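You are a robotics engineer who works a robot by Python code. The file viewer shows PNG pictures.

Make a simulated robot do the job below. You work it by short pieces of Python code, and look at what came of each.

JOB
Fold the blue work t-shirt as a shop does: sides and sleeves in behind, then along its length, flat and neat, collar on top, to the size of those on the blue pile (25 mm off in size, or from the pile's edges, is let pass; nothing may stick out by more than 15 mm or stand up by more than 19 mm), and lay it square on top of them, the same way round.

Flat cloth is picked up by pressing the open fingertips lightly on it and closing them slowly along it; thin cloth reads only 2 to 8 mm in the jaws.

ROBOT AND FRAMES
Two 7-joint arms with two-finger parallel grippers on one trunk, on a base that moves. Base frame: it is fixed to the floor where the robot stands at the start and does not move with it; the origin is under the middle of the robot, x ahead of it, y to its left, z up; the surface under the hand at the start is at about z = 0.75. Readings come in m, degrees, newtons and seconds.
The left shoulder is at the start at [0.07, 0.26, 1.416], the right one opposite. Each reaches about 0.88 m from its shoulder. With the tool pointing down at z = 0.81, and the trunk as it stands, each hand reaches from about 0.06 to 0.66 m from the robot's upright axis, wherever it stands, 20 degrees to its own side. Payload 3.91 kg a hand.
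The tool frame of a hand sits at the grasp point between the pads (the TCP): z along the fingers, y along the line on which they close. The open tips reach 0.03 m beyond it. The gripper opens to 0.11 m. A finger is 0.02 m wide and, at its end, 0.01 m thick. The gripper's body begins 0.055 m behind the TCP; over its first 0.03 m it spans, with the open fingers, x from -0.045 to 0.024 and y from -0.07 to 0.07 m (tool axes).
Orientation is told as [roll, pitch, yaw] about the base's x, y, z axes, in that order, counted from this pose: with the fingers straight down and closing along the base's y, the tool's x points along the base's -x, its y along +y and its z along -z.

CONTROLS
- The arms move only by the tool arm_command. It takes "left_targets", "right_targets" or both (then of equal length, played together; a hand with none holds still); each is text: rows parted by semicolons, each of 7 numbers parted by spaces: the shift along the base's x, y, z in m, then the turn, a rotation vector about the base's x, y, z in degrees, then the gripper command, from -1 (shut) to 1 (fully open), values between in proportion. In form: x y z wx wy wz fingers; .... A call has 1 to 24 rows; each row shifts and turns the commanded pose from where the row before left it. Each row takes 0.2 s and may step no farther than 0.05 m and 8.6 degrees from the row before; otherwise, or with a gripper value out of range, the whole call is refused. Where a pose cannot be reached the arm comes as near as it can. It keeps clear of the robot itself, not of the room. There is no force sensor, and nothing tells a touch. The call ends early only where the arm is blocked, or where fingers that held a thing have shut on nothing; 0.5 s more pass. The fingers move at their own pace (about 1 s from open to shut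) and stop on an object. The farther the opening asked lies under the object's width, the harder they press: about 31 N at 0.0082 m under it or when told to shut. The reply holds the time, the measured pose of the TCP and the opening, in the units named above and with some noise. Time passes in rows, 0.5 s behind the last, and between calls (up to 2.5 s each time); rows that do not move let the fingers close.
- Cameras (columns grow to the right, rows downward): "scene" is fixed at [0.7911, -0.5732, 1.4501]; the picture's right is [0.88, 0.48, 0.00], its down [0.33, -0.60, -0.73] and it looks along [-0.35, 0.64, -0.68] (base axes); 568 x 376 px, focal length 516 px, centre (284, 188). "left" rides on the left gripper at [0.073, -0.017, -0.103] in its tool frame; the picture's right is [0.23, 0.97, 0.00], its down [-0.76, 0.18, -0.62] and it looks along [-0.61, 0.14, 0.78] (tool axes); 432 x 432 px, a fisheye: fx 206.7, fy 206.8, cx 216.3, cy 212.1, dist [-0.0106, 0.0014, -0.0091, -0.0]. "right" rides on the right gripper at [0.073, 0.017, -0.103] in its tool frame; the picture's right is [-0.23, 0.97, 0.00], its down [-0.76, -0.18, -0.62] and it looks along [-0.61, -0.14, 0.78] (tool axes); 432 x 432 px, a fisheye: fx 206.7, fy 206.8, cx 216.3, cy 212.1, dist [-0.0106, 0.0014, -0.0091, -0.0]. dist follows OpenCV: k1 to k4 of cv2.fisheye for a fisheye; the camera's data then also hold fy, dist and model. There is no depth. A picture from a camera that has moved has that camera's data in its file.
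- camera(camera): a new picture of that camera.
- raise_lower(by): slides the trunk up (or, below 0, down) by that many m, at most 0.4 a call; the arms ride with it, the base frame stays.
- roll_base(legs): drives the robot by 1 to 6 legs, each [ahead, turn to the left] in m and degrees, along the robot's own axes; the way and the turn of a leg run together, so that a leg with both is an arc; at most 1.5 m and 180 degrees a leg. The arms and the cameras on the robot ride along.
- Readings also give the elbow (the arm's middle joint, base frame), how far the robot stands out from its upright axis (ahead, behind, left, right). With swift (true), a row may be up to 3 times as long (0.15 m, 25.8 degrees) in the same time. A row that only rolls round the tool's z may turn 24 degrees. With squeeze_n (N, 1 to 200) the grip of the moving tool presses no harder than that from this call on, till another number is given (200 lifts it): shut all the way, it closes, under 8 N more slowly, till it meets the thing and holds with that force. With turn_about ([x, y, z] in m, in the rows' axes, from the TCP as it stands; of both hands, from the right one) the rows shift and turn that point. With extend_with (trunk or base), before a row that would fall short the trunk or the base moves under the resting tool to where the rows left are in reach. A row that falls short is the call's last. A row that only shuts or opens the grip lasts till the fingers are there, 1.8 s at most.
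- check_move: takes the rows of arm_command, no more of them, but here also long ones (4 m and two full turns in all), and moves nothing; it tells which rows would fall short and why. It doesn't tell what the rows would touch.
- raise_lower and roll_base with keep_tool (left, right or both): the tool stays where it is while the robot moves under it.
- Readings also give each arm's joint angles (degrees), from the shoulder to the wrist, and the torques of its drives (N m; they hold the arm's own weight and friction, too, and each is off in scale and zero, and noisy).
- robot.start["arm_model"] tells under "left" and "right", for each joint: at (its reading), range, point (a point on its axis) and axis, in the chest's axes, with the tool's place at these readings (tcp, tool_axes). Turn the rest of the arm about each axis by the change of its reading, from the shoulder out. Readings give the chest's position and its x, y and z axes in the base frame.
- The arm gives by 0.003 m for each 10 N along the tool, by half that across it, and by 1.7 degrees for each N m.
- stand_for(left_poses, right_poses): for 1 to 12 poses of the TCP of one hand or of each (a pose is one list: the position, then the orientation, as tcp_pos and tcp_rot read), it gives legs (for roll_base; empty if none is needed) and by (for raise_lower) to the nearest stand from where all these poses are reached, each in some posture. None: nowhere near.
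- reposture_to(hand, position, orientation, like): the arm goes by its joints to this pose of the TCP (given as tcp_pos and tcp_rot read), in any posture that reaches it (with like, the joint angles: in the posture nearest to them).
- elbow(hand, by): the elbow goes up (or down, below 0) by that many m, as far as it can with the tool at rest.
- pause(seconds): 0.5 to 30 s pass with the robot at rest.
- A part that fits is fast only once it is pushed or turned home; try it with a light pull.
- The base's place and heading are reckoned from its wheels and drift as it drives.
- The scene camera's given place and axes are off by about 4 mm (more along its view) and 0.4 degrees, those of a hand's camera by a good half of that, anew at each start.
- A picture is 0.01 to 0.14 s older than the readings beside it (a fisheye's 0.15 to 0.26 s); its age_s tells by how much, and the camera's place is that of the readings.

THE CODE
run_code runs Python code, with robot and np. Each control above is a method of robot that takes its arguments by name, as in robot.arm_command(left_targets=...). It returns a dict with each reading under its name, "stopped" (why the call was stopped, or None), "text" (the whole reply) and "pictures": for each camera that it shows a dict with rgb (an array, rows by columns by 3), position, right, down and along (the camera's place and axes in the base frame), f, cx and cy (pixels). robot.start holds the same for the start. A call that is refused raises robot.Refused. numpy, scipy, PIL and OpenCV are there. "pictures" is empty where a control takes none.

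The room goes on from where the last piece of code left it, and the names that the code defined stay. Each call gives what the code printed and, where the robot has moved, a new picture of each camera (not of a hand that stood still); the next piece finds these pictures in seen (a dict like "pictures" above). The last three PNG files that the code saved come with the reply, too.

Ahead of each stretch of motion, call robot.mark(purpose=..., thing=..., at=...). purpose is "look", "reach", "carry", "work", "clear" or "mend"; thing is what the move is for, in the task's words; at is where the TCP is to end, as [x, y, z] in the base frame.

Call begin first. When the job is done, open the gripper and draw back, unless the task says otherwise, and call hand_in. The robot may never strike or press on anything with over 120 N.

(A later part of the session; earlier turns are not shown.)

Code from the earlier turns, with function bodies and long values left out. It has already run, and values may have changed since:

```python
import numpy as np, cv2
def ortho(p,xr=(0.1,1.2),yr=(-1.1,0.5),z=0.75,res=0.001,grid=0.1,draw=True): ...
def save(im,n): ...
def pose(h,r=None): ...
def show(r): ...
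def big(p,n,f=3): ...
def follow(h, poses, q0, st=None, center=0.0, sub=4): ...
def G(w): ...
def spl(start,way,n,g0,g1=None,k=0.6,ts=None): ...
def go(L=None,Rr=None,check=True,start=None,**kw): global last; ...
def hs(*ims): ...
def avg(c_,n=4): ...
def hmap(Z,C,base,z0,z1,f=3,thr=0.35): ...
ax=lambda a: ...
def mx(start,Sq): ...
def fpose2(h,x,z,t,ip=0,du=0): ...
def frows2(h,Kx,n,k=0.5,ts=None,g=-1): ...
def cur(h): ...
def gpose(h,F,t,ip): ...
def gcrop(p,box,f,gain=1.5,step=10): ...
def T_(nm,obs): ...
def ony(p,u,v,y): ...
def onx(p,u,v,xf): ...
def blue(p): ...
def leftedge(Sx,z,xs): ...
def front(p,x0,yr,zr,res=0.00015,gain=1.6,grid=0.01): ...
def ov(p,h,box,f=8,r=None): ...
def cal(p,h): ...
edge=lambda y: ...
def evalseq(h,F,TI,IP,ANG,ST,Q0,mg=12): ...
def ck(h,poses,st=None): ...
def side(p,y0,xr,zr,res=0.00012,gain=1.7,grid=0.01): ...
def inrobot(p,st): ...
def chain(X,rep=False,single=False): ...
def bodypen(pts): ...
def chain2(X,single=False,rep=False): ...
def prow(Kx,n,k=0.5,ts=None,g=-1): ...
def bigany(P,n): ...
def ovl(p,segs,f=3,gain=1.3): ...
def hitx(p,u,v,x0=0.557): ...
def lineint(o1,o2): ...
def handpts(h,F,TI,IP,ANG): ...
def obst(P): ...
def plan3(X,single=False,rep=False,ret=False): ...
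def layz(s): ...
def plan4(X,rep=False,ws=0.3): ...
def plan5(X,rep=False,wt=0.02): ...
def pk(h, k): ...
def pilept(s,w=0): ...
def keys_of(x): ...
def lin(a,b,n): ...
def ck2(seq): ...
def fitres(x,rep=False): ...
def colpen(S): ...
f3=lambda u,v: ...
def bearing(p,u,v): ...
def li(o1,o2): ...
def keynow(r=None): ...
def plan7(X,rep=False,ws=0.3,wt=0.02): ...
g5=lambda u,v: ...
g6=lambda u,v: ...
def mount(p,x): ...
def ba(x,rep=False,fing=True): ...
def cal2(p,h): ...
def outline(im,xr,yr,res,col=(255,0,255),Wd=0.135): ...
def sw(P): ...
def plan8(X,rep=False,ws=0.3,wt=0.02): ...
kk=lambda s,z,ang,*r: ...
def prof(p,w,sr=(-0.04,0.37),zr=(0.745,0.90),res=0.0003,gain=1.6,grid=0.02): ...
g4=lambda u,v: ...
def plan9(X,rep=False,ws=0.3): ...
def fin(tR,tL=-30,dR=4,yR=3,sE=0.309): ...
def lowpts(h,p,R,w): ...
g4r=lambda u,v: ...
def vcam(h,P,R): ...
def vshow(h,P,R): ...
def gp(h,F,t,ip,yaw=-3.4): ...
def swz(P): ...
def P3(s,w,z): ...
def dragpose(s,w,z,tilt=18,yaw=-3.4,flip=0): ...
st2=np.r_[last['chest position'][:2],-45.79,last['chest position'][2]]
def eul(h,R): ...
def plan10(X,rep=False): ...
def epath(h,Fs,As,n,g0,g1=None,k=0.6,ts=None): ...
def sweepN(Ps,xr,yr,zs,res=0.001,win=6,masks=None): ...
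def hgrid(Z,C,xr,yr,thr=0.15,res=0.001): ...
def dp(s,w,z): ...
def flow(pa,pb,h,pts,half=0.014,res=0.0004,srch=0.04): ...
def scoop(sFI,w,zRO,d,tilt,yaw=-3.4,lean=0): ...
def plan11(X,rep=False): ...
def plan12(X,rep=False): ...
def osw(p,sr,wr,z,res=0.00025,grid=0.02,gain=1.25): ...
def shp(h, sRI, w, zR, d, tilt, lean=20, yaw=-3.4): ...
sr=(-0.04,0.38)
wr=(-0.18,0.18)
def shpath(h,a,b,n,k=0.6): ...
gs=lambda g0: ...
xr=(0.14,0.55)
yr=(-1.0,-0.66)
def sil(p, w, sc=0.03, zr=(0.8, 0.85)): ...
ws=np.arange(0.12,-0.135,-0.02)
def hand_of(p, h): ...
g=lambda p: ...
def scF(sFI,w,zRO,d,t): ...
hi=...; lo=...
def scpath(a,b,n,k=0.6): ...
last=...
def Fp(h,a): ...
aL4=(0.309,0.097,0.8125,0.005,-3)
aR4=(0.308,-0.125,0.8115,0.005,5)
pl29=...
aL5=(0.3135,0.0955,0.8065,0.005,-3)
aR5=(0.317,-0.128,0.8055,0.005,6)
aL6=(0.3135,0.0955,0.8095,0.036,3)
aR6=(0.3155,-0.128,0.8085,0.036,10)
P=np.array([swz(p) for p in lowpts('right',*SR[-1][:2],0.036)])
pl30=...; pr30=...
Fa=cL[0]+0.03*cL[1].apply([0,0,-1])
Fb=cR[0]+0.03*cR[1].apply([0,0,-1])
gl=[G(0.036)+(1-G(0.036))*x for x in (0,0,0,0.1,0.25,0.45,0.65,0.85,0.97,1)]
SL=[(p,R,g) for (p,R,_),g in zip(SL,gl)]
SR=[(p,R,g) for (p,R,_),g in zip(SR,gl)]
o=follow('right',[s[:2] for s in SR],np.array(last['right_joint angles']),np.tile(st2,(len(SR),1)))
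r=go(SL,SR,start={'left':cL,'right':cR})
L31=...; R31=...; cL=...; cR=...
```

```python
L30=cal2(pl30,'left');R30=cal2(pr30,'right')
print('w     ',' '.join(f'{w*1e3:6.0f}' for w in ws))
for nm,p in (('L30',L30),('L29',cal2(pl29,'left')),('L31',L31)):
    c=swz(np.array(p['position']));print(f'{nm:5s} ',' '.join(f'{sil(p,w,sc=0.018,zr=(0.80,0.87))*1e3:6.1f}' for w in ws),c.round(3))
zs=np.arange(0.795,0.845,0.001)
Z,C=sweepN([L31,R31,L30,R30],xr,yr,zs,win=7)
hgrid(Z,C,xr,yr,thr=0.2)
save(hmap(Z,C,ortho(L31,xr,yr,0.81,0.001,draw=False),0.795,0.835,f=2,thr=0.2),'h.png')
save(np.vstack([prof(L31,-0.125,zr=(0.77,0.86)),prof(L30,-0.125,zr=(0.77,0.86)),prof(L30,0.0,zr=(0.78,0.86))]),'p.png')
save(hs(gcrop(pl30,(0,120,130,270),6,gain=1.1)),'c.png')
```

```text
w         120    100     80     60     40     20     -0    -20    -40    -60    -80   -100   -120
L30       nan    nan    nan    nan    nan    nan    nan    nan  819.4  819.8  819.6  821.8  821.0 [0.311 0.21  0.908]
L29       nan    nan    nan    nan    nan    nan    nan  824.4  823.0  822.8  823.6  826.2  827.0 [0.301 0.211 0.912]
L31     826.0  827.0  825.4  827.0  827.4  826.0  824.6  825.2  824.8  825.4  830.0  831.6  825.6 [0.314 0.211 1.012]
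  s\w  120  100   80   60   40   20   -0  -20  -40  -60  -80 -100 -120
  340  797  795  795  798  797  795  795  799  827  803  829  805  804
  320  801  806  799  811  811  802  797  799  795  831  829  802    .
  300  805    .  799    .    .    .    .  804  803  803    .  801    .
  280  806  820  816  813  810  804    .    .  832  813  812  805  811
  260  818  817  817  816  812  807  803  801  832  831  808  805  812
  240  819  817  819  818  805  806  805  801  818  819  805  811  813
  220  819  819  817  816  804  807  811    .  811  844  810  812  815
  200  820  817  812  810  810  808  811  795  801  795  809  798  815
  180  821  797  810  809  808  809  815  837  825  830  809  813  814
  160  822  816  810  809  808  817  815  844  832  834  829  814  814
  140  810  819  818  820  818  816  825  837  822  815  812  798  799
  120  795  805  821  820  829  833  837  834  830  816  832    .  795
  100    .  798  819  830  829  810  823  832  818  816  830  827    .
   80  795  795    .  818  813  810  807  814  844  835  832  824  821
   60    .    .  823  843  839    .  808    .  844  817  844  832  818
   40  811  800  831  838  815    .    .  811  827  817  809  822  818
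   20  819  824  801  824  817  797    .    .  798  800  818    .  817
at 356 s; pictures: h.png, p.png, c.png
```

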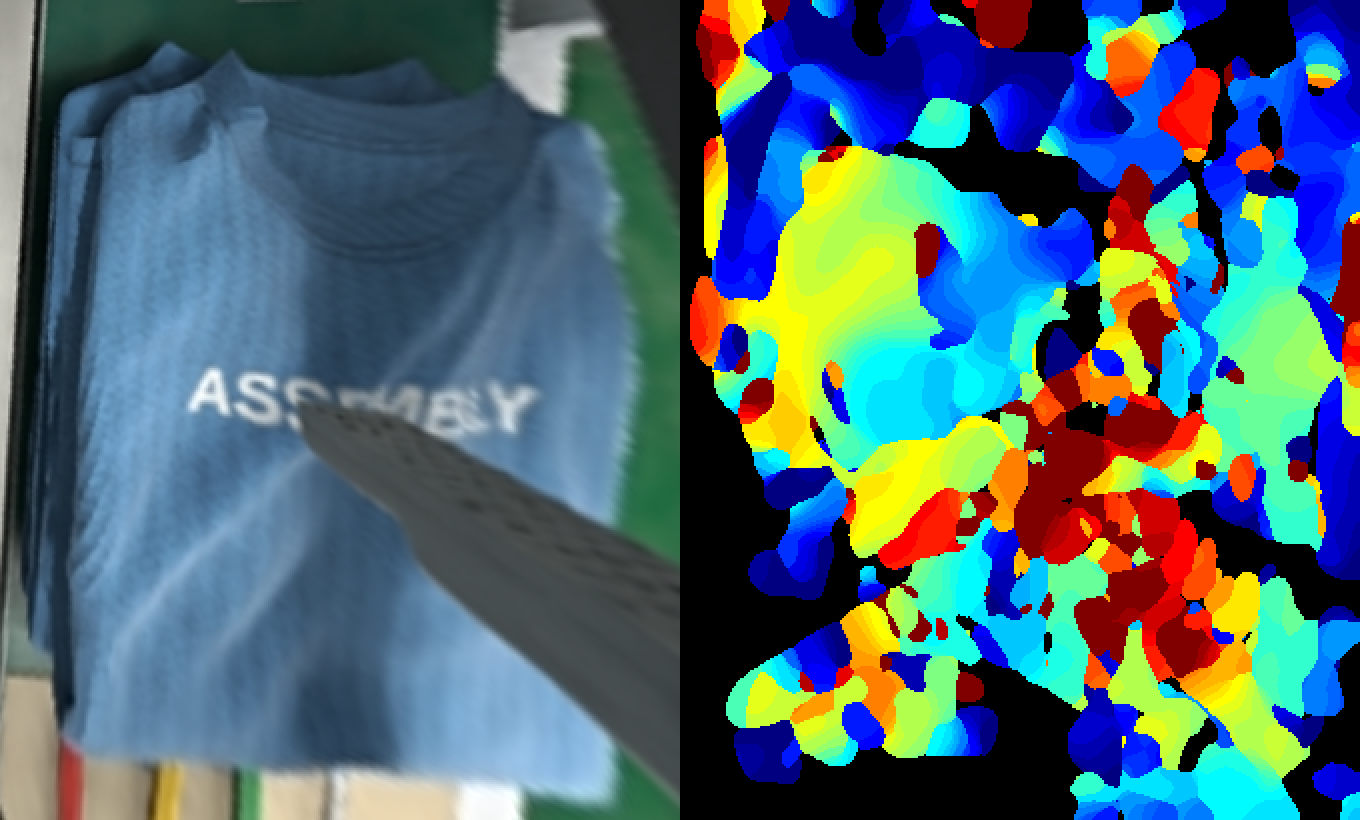

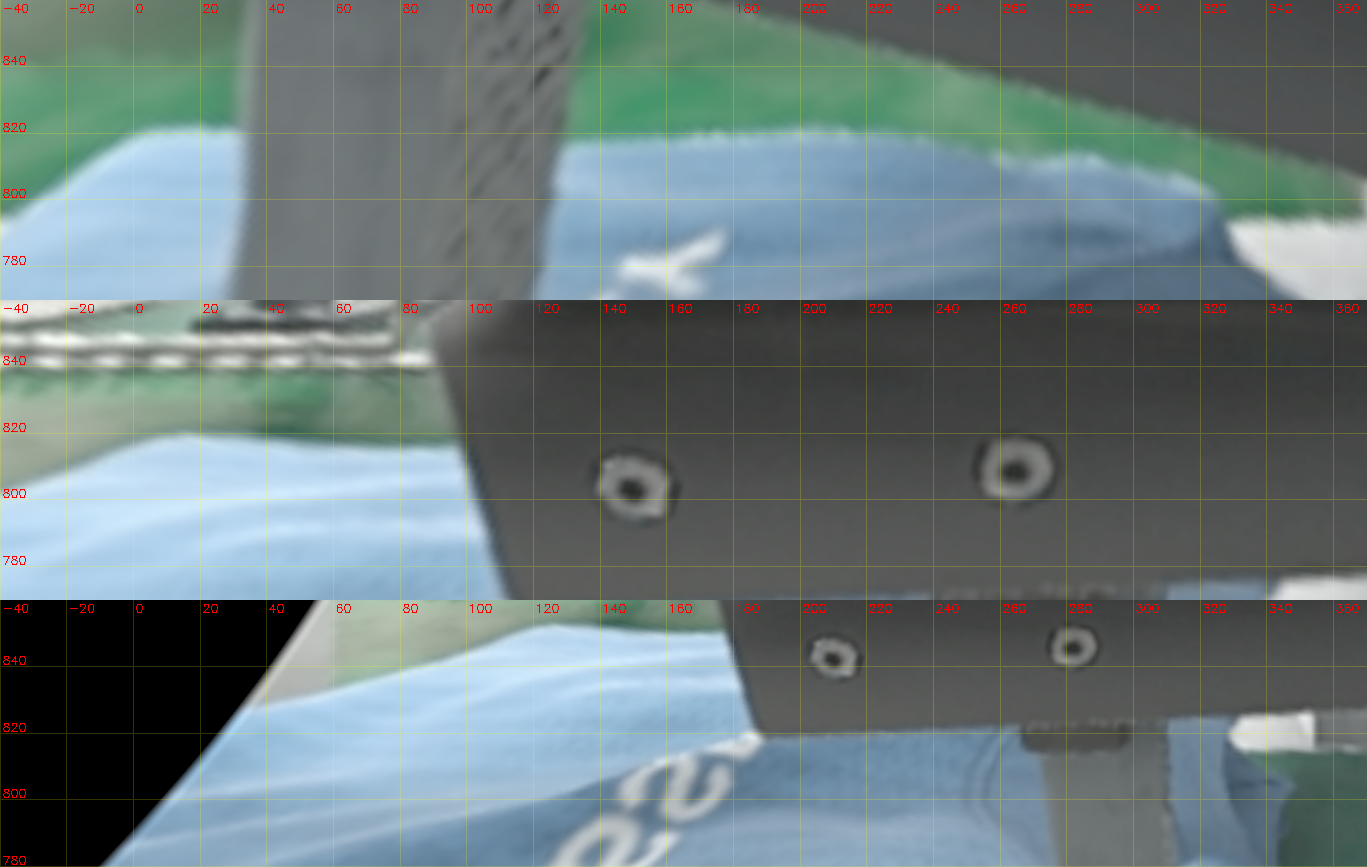

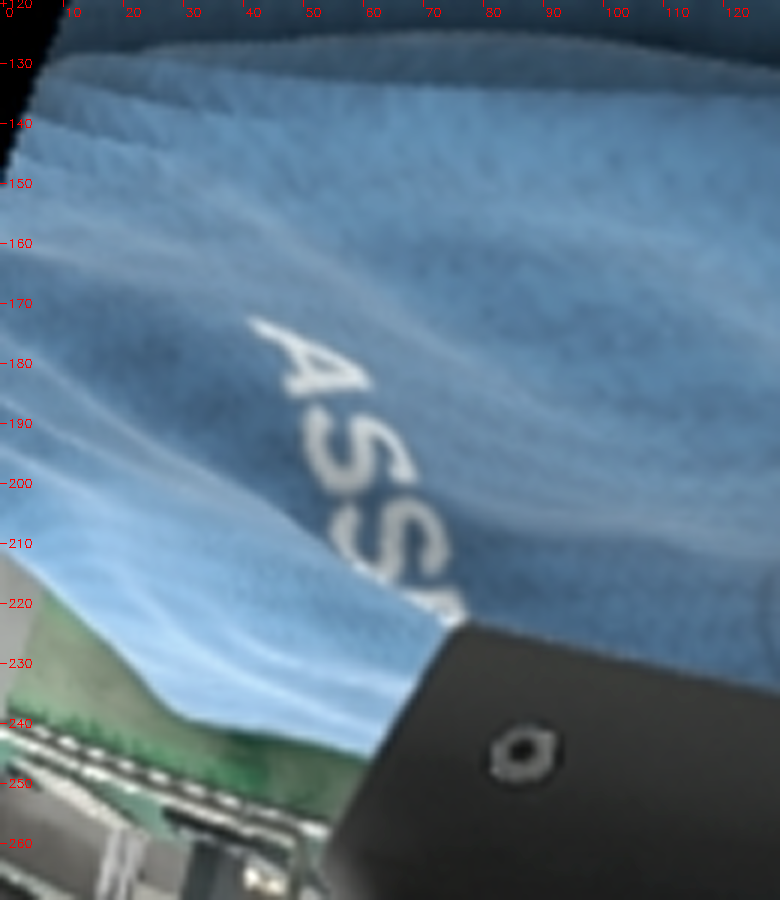

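```python
pL=pose('left')[0]+[0,0,0.09]
robot.mark(purpose='clear',thing='blue work t-shirt',at=list(map(float,pL)))
r=robot.raise_lower(by=0.09);last=r;show(r)
pl32=avg('left',14);pr32=avg('right',14);L32=cal2(pl32,'left');R32=cal2(pr32,'right')
save(hs(osw(L32,sr,wr,0.81,res=0.0004),osw(R32,sr,wr,0.81,res=0.0004)),'t.png');big(pl32,'l.png',2)
zs=np.arange(0.795,0.845,0.001)
Z,C=sweepN([L31,L32,L30],xr,yr,zs,win=7)
hgrid(Z,C,xr,yr,thr=0.2)
save(hmap(Z,C,ortho(L32,xr,yr,0.81,0.001,draw=False),0.795,0.835,f=2,thr=0.2),'h.png')
```

```text
stopped None
  clock 357.7
  left_tcp_pos [0.4861, -0.7243, 1.017]
  left_tcp_rot [-15.5, -12.4, -89.9]
  left_opening 0.1079
  left_elbow [0.616, -0.443, 1.292]
  left_joint angles [74.6, 4.2, -87.4, 69.1, -69.2, -3.8, 105.5]
  right_tcp_pos [0.4199, -0.9439, 1.0029]
  right_tcp_rot [-17.3, 22.7, 79.4]
  right_opening 0.1079
  right_elbow [0.121, -0.807, 1.154]
  right_joint angles [45.5, 16.3, -29.1, 74.0, -76.4, -73.8, -31.1]
  chest position [0.1284, -0.3105, 1.3919]
  robot x, y, heading [0.1289, -0.3049, -45.8]
  stands out [0.72, 0.28, 0.33, 0.43]
  s\w  120  100   80   60   40   20   -0  -20  -40  -60  -80 -100 -120
  340  795  795  795  795  796  841  795  798  795  804  795    .    .
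  320  799  804  798  796  810  800  840  797  813  805  798  802  795
  300  801  809  811  807  801  796  834  797  806  805  809  807  805
  280  804  819  816  812  809  804  802  800  796  814  812  813  811
  260  804  816  816  815  811  805  803  818  819  817  816  813  812
  240  817  816  818  817  806  806  805  822  820  818  815  812  813
  220  818  818  817  815  805  806  810  822  821  818  814  813  815
  200  819  816  811  810  810  809  821  820  818  814  813  816  816
  180  820  816  809  809  809  810  817  815  816  813  810  815  815
  160  821  802  809  809  813  819  836  802    .  815  810  812  815
  140  811  818  812  820  819  816    .  811  837  833    .  821  816
  120  818  806  820  819  816  842  808  843  819  827  821  808  802
  100  819  821  818  817  813  811  808  812  840  836    .  800  795
   80  819  819  815  819  813  811  844  810  815  834  830    .    .
   60  807  816  810  813  812  812  810  812  815  818  803  823  819
   40  795  811  807  811  809  832  834  812  815  818  817  795  817
   20  805  807  806  810  802  823  828  828  825  825  818    .  817
at 358 s; pictures: scene, right, left, t.png, l.png, h.png
```

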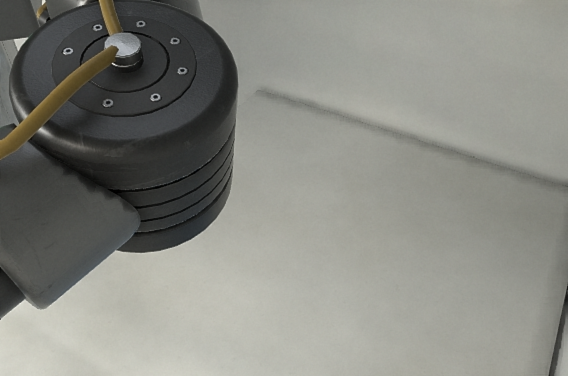

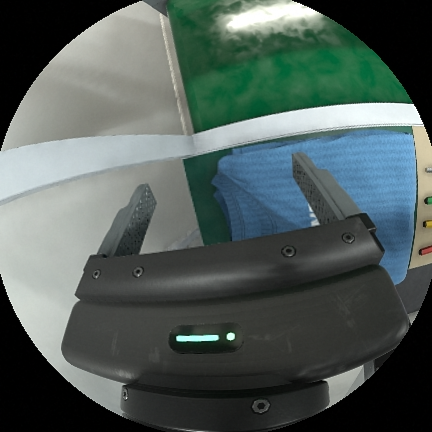

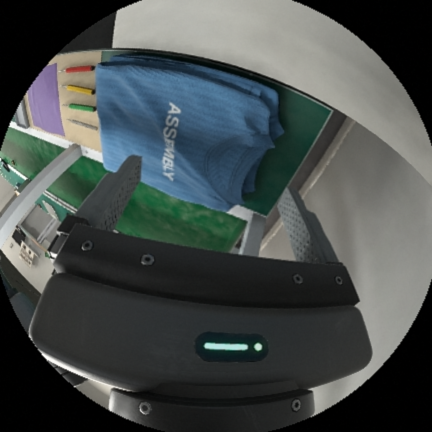

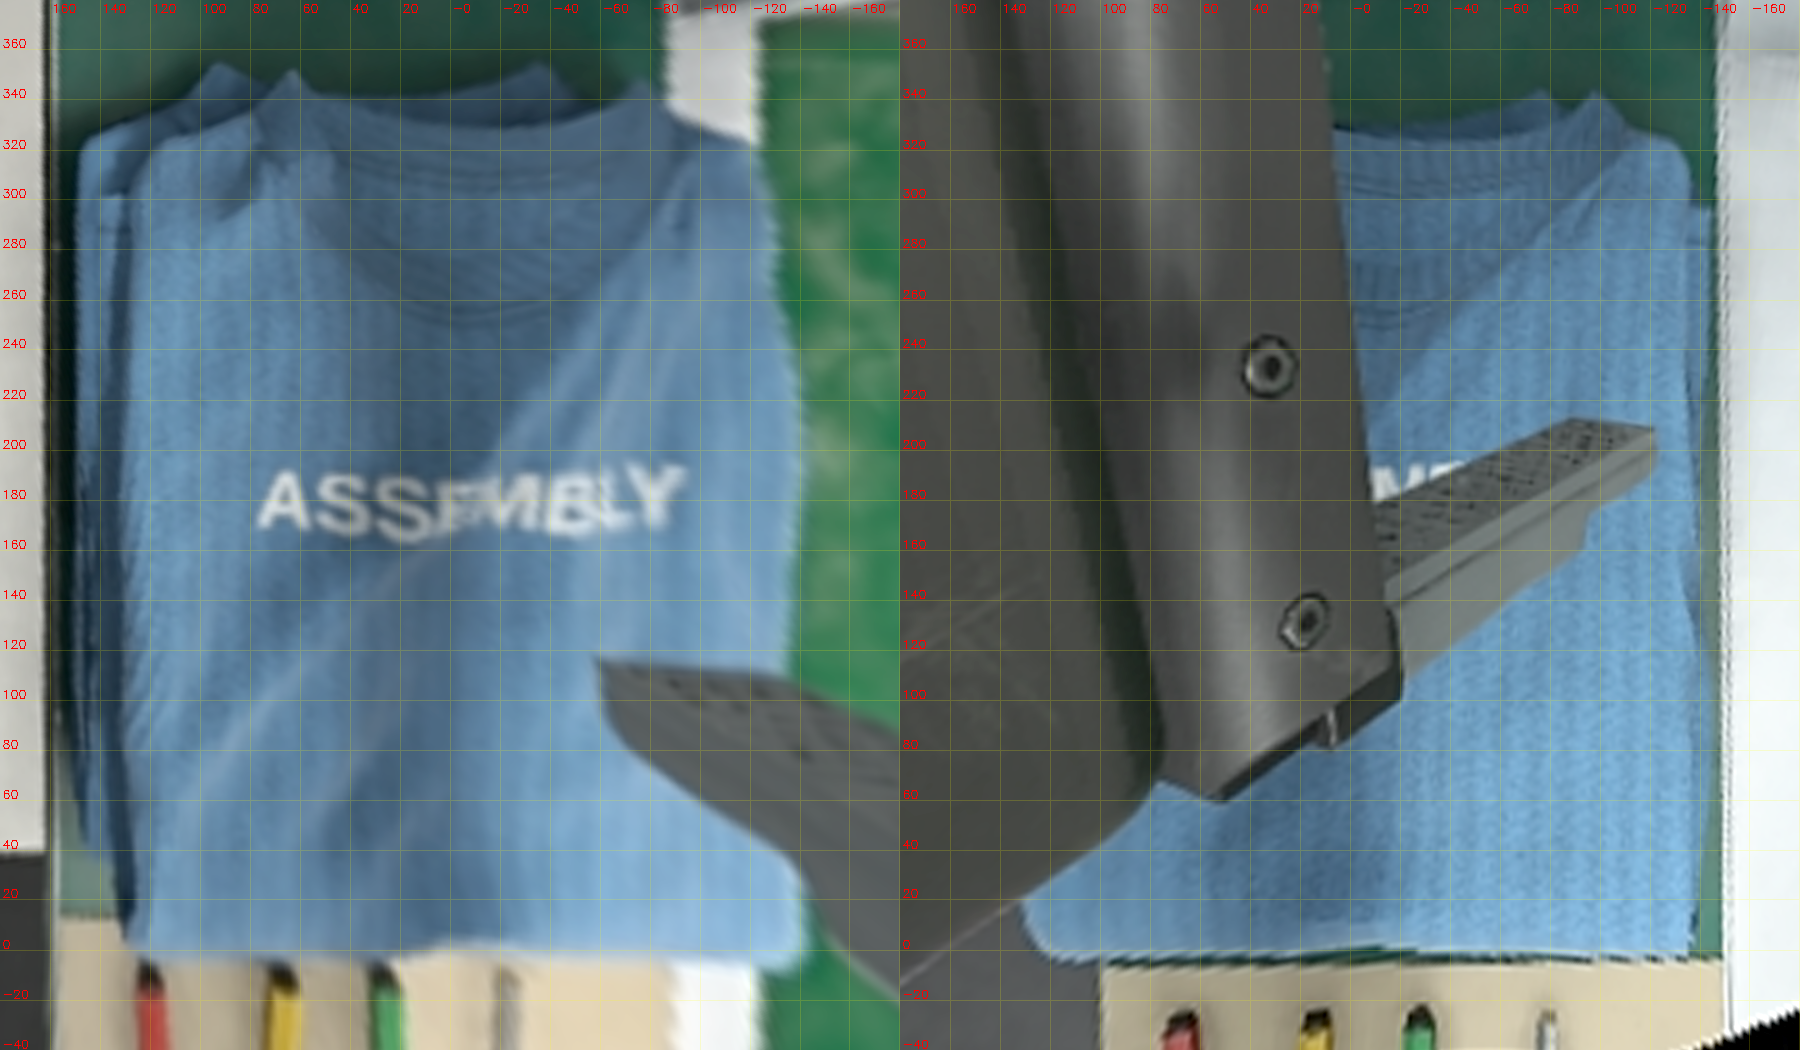

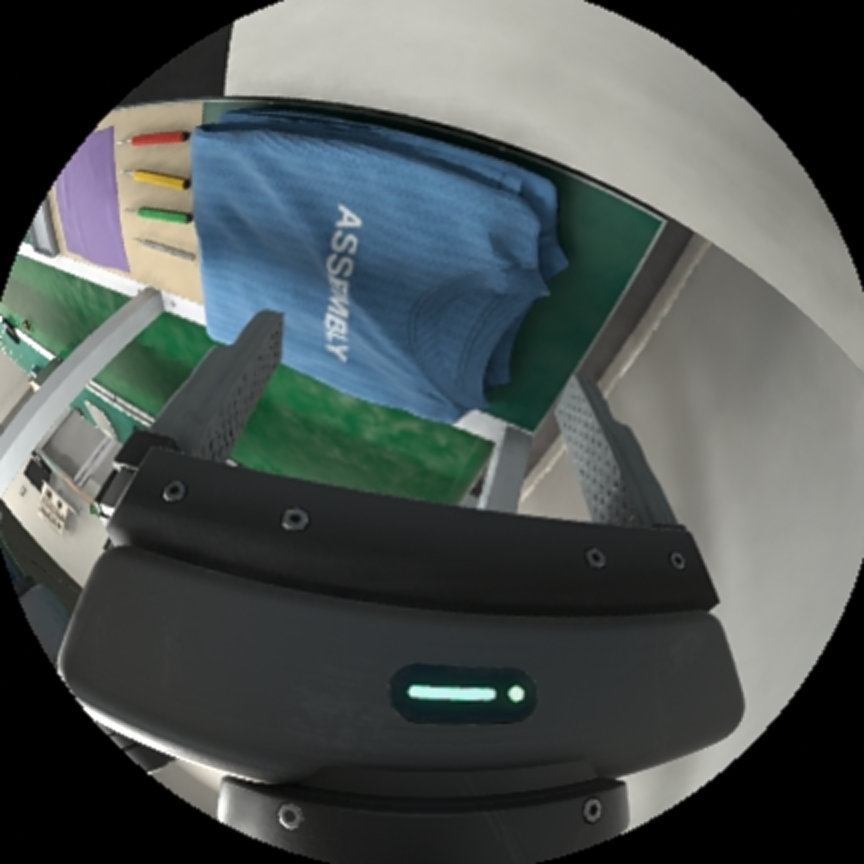

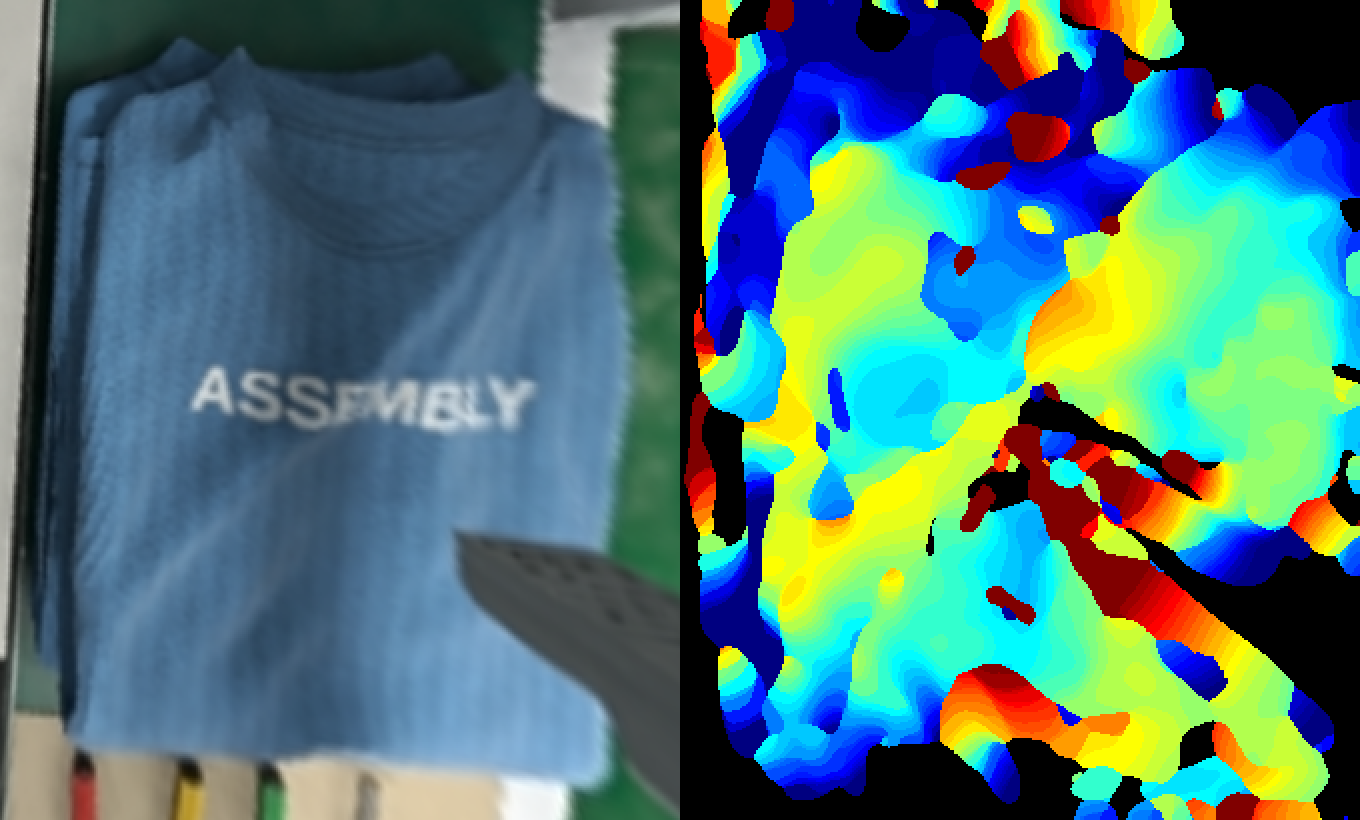

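```python
zs=np.arange(0.798,0.84,0.001)
Z,C=sweepN([L31,L32,R32],xr,yr,zs,win=7)
def hz(s,w): x,y=pilept(s,w);i,j=int((xr[1]-x)/0.001),int((yr[1]-y)/0.001);return Z[i,j],C[i,j]
for s in (0.28,0.26,0.25,0.24,0.23,0.22,0.21,0.20,0.19):
    print(f'{s:.2f}',' '.join(f'{hz(s,w)[0]*1e3:.0f}({hz(s,w)[1]:.1f})' for w in (0.01,0,-0.01,-0.02,-0.03,-0.04,-0.05,-0.06,-0.07,-0.08)))
save(hs(*[osw(p,(-0.03,0.36),(0.08,0.17),0.80,res=0.0003,gain=1.7,grid=0.01) for p in (L31,L32)],*[osw(p,(-0.03,0.36),(-0.17,-0.08),0.80,res=0.0003,gain=1.3,grid=0.01) for p in (R31,R32)]),'o.png')
save(hs(*[osw(p,(0.12,0.30),(-0.10,0.04),0.818,res=0.0003,gain=1.2,grid=0.02) for p in (L31,L32,R32)]),'c.png')
```

```text
0.28 800(0.5) 799(0.4) 799(0.5) 799(0.5) 799(0.4) 801(0.2) 812(0.2) 812(0.6) 812(0.7) 812(0.6)
0.26 821(0.5) 812(0.4) 809(0.4) 808(0.4) 810(0.3) 817(0.5) 817(0.5) 815(0.6) 815(0.7) 815(0.6)
0.25 804(0.4) 814(0.4) 811(0.4) 809(0.4) 818(0.4) 818(0.6) 818(0.8) 818(0.6) 815(0.5) 815(0.6)
0.24 805(0.5) 805(0.5) 815(0.4) 811(0.3) 820(0.6) 820(0.7) 818(0.8) 819(0.7) 820(0.4) 813(0.5)
0.23 805(0.6) 805(0.6) 805(0.5) 819(0.4) 820(0.7) 820(0.7) 819(0.7) 819(0.7) 819(0.5) 812(0.5)
0.22 805(0.7) 805(0.6) 818(0.4) 820(0.5) 820(0.6) 819(0.7) 820(0.6) 818(0.5) 817(0.4) 811(0.3)
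0.21 807(0.7) 822(0.6) 823(0.6) 822(0.6) 819(0.5) 819(0.6) 819(0.4) 815(0.3) 815(0.3) 811(0.3)
0.20 810(0.7) 821(0.6) 820(0.6) 821(0.5) 823(0.5) 818(0.5) 816(0.3) 813(0.3) 812(0.4) 812(0.5)
0.19 810(0.6) 819(0.4) 817(0.4) 818(0.4) 823(0.5) 818(0.4) 816(0.3) 813(0.4) 810(0.5) 814(0.5)
at 358 s; pictures: o.png, c.png
```

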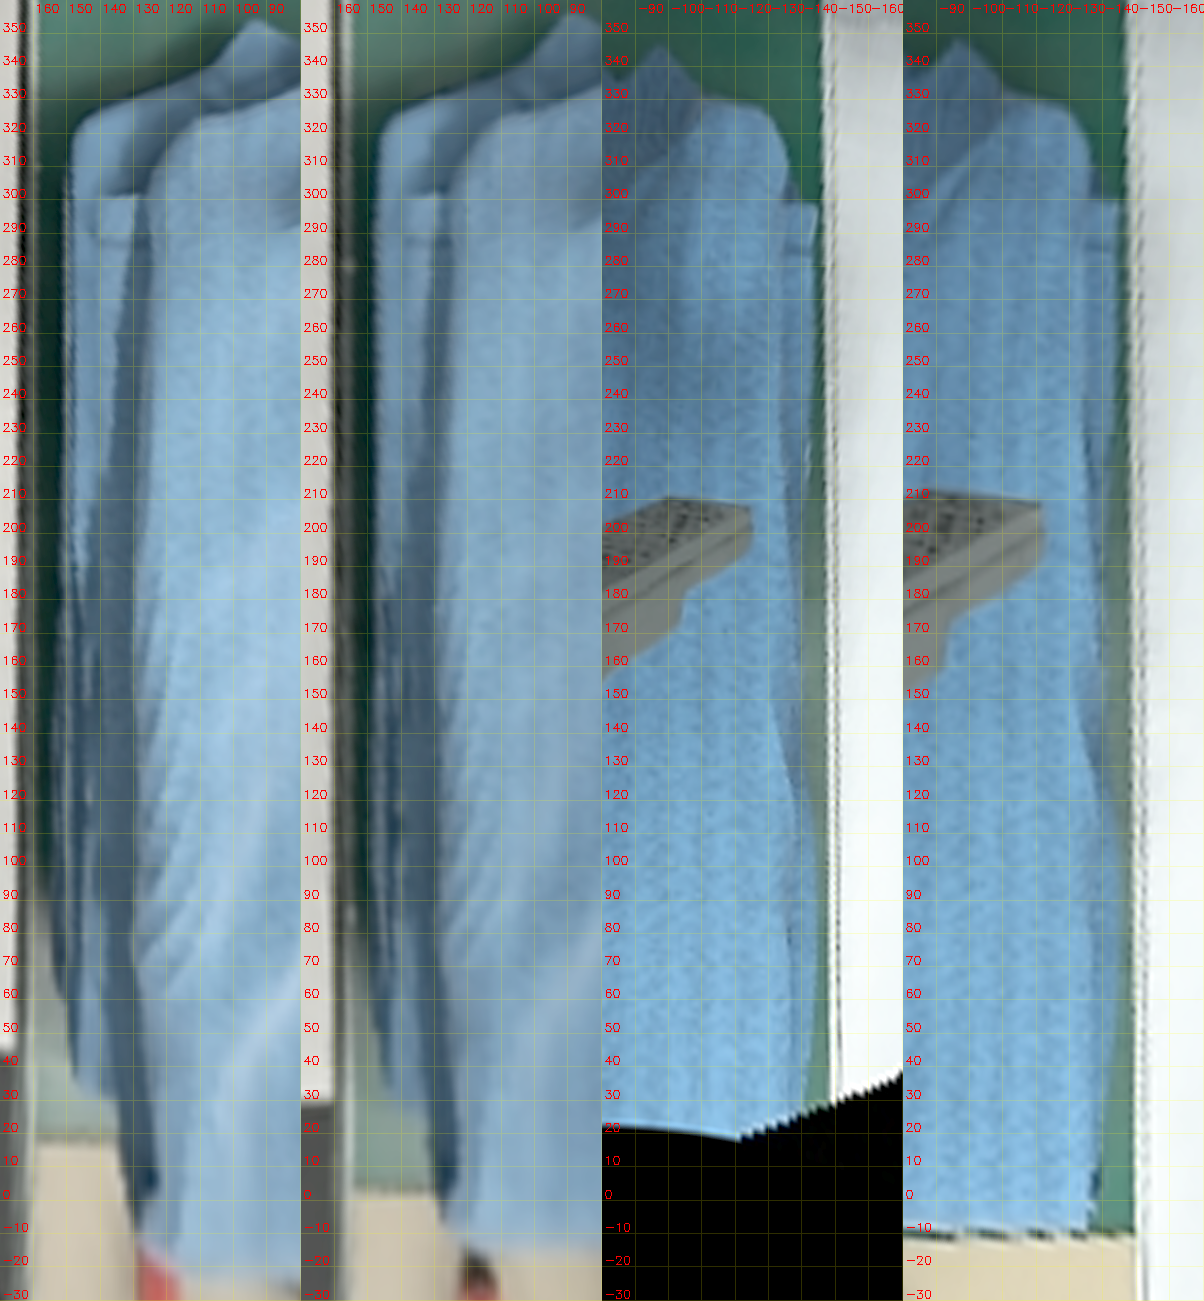

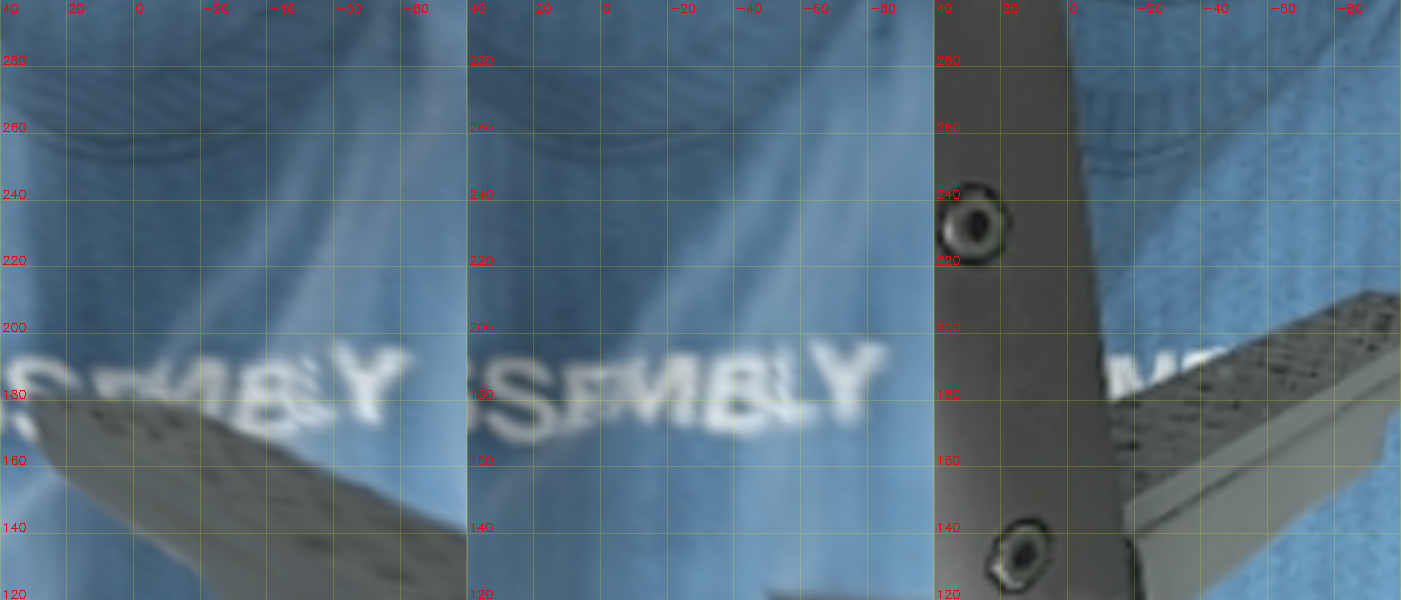

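Request:
hand_in()

```text
Handed in.
```

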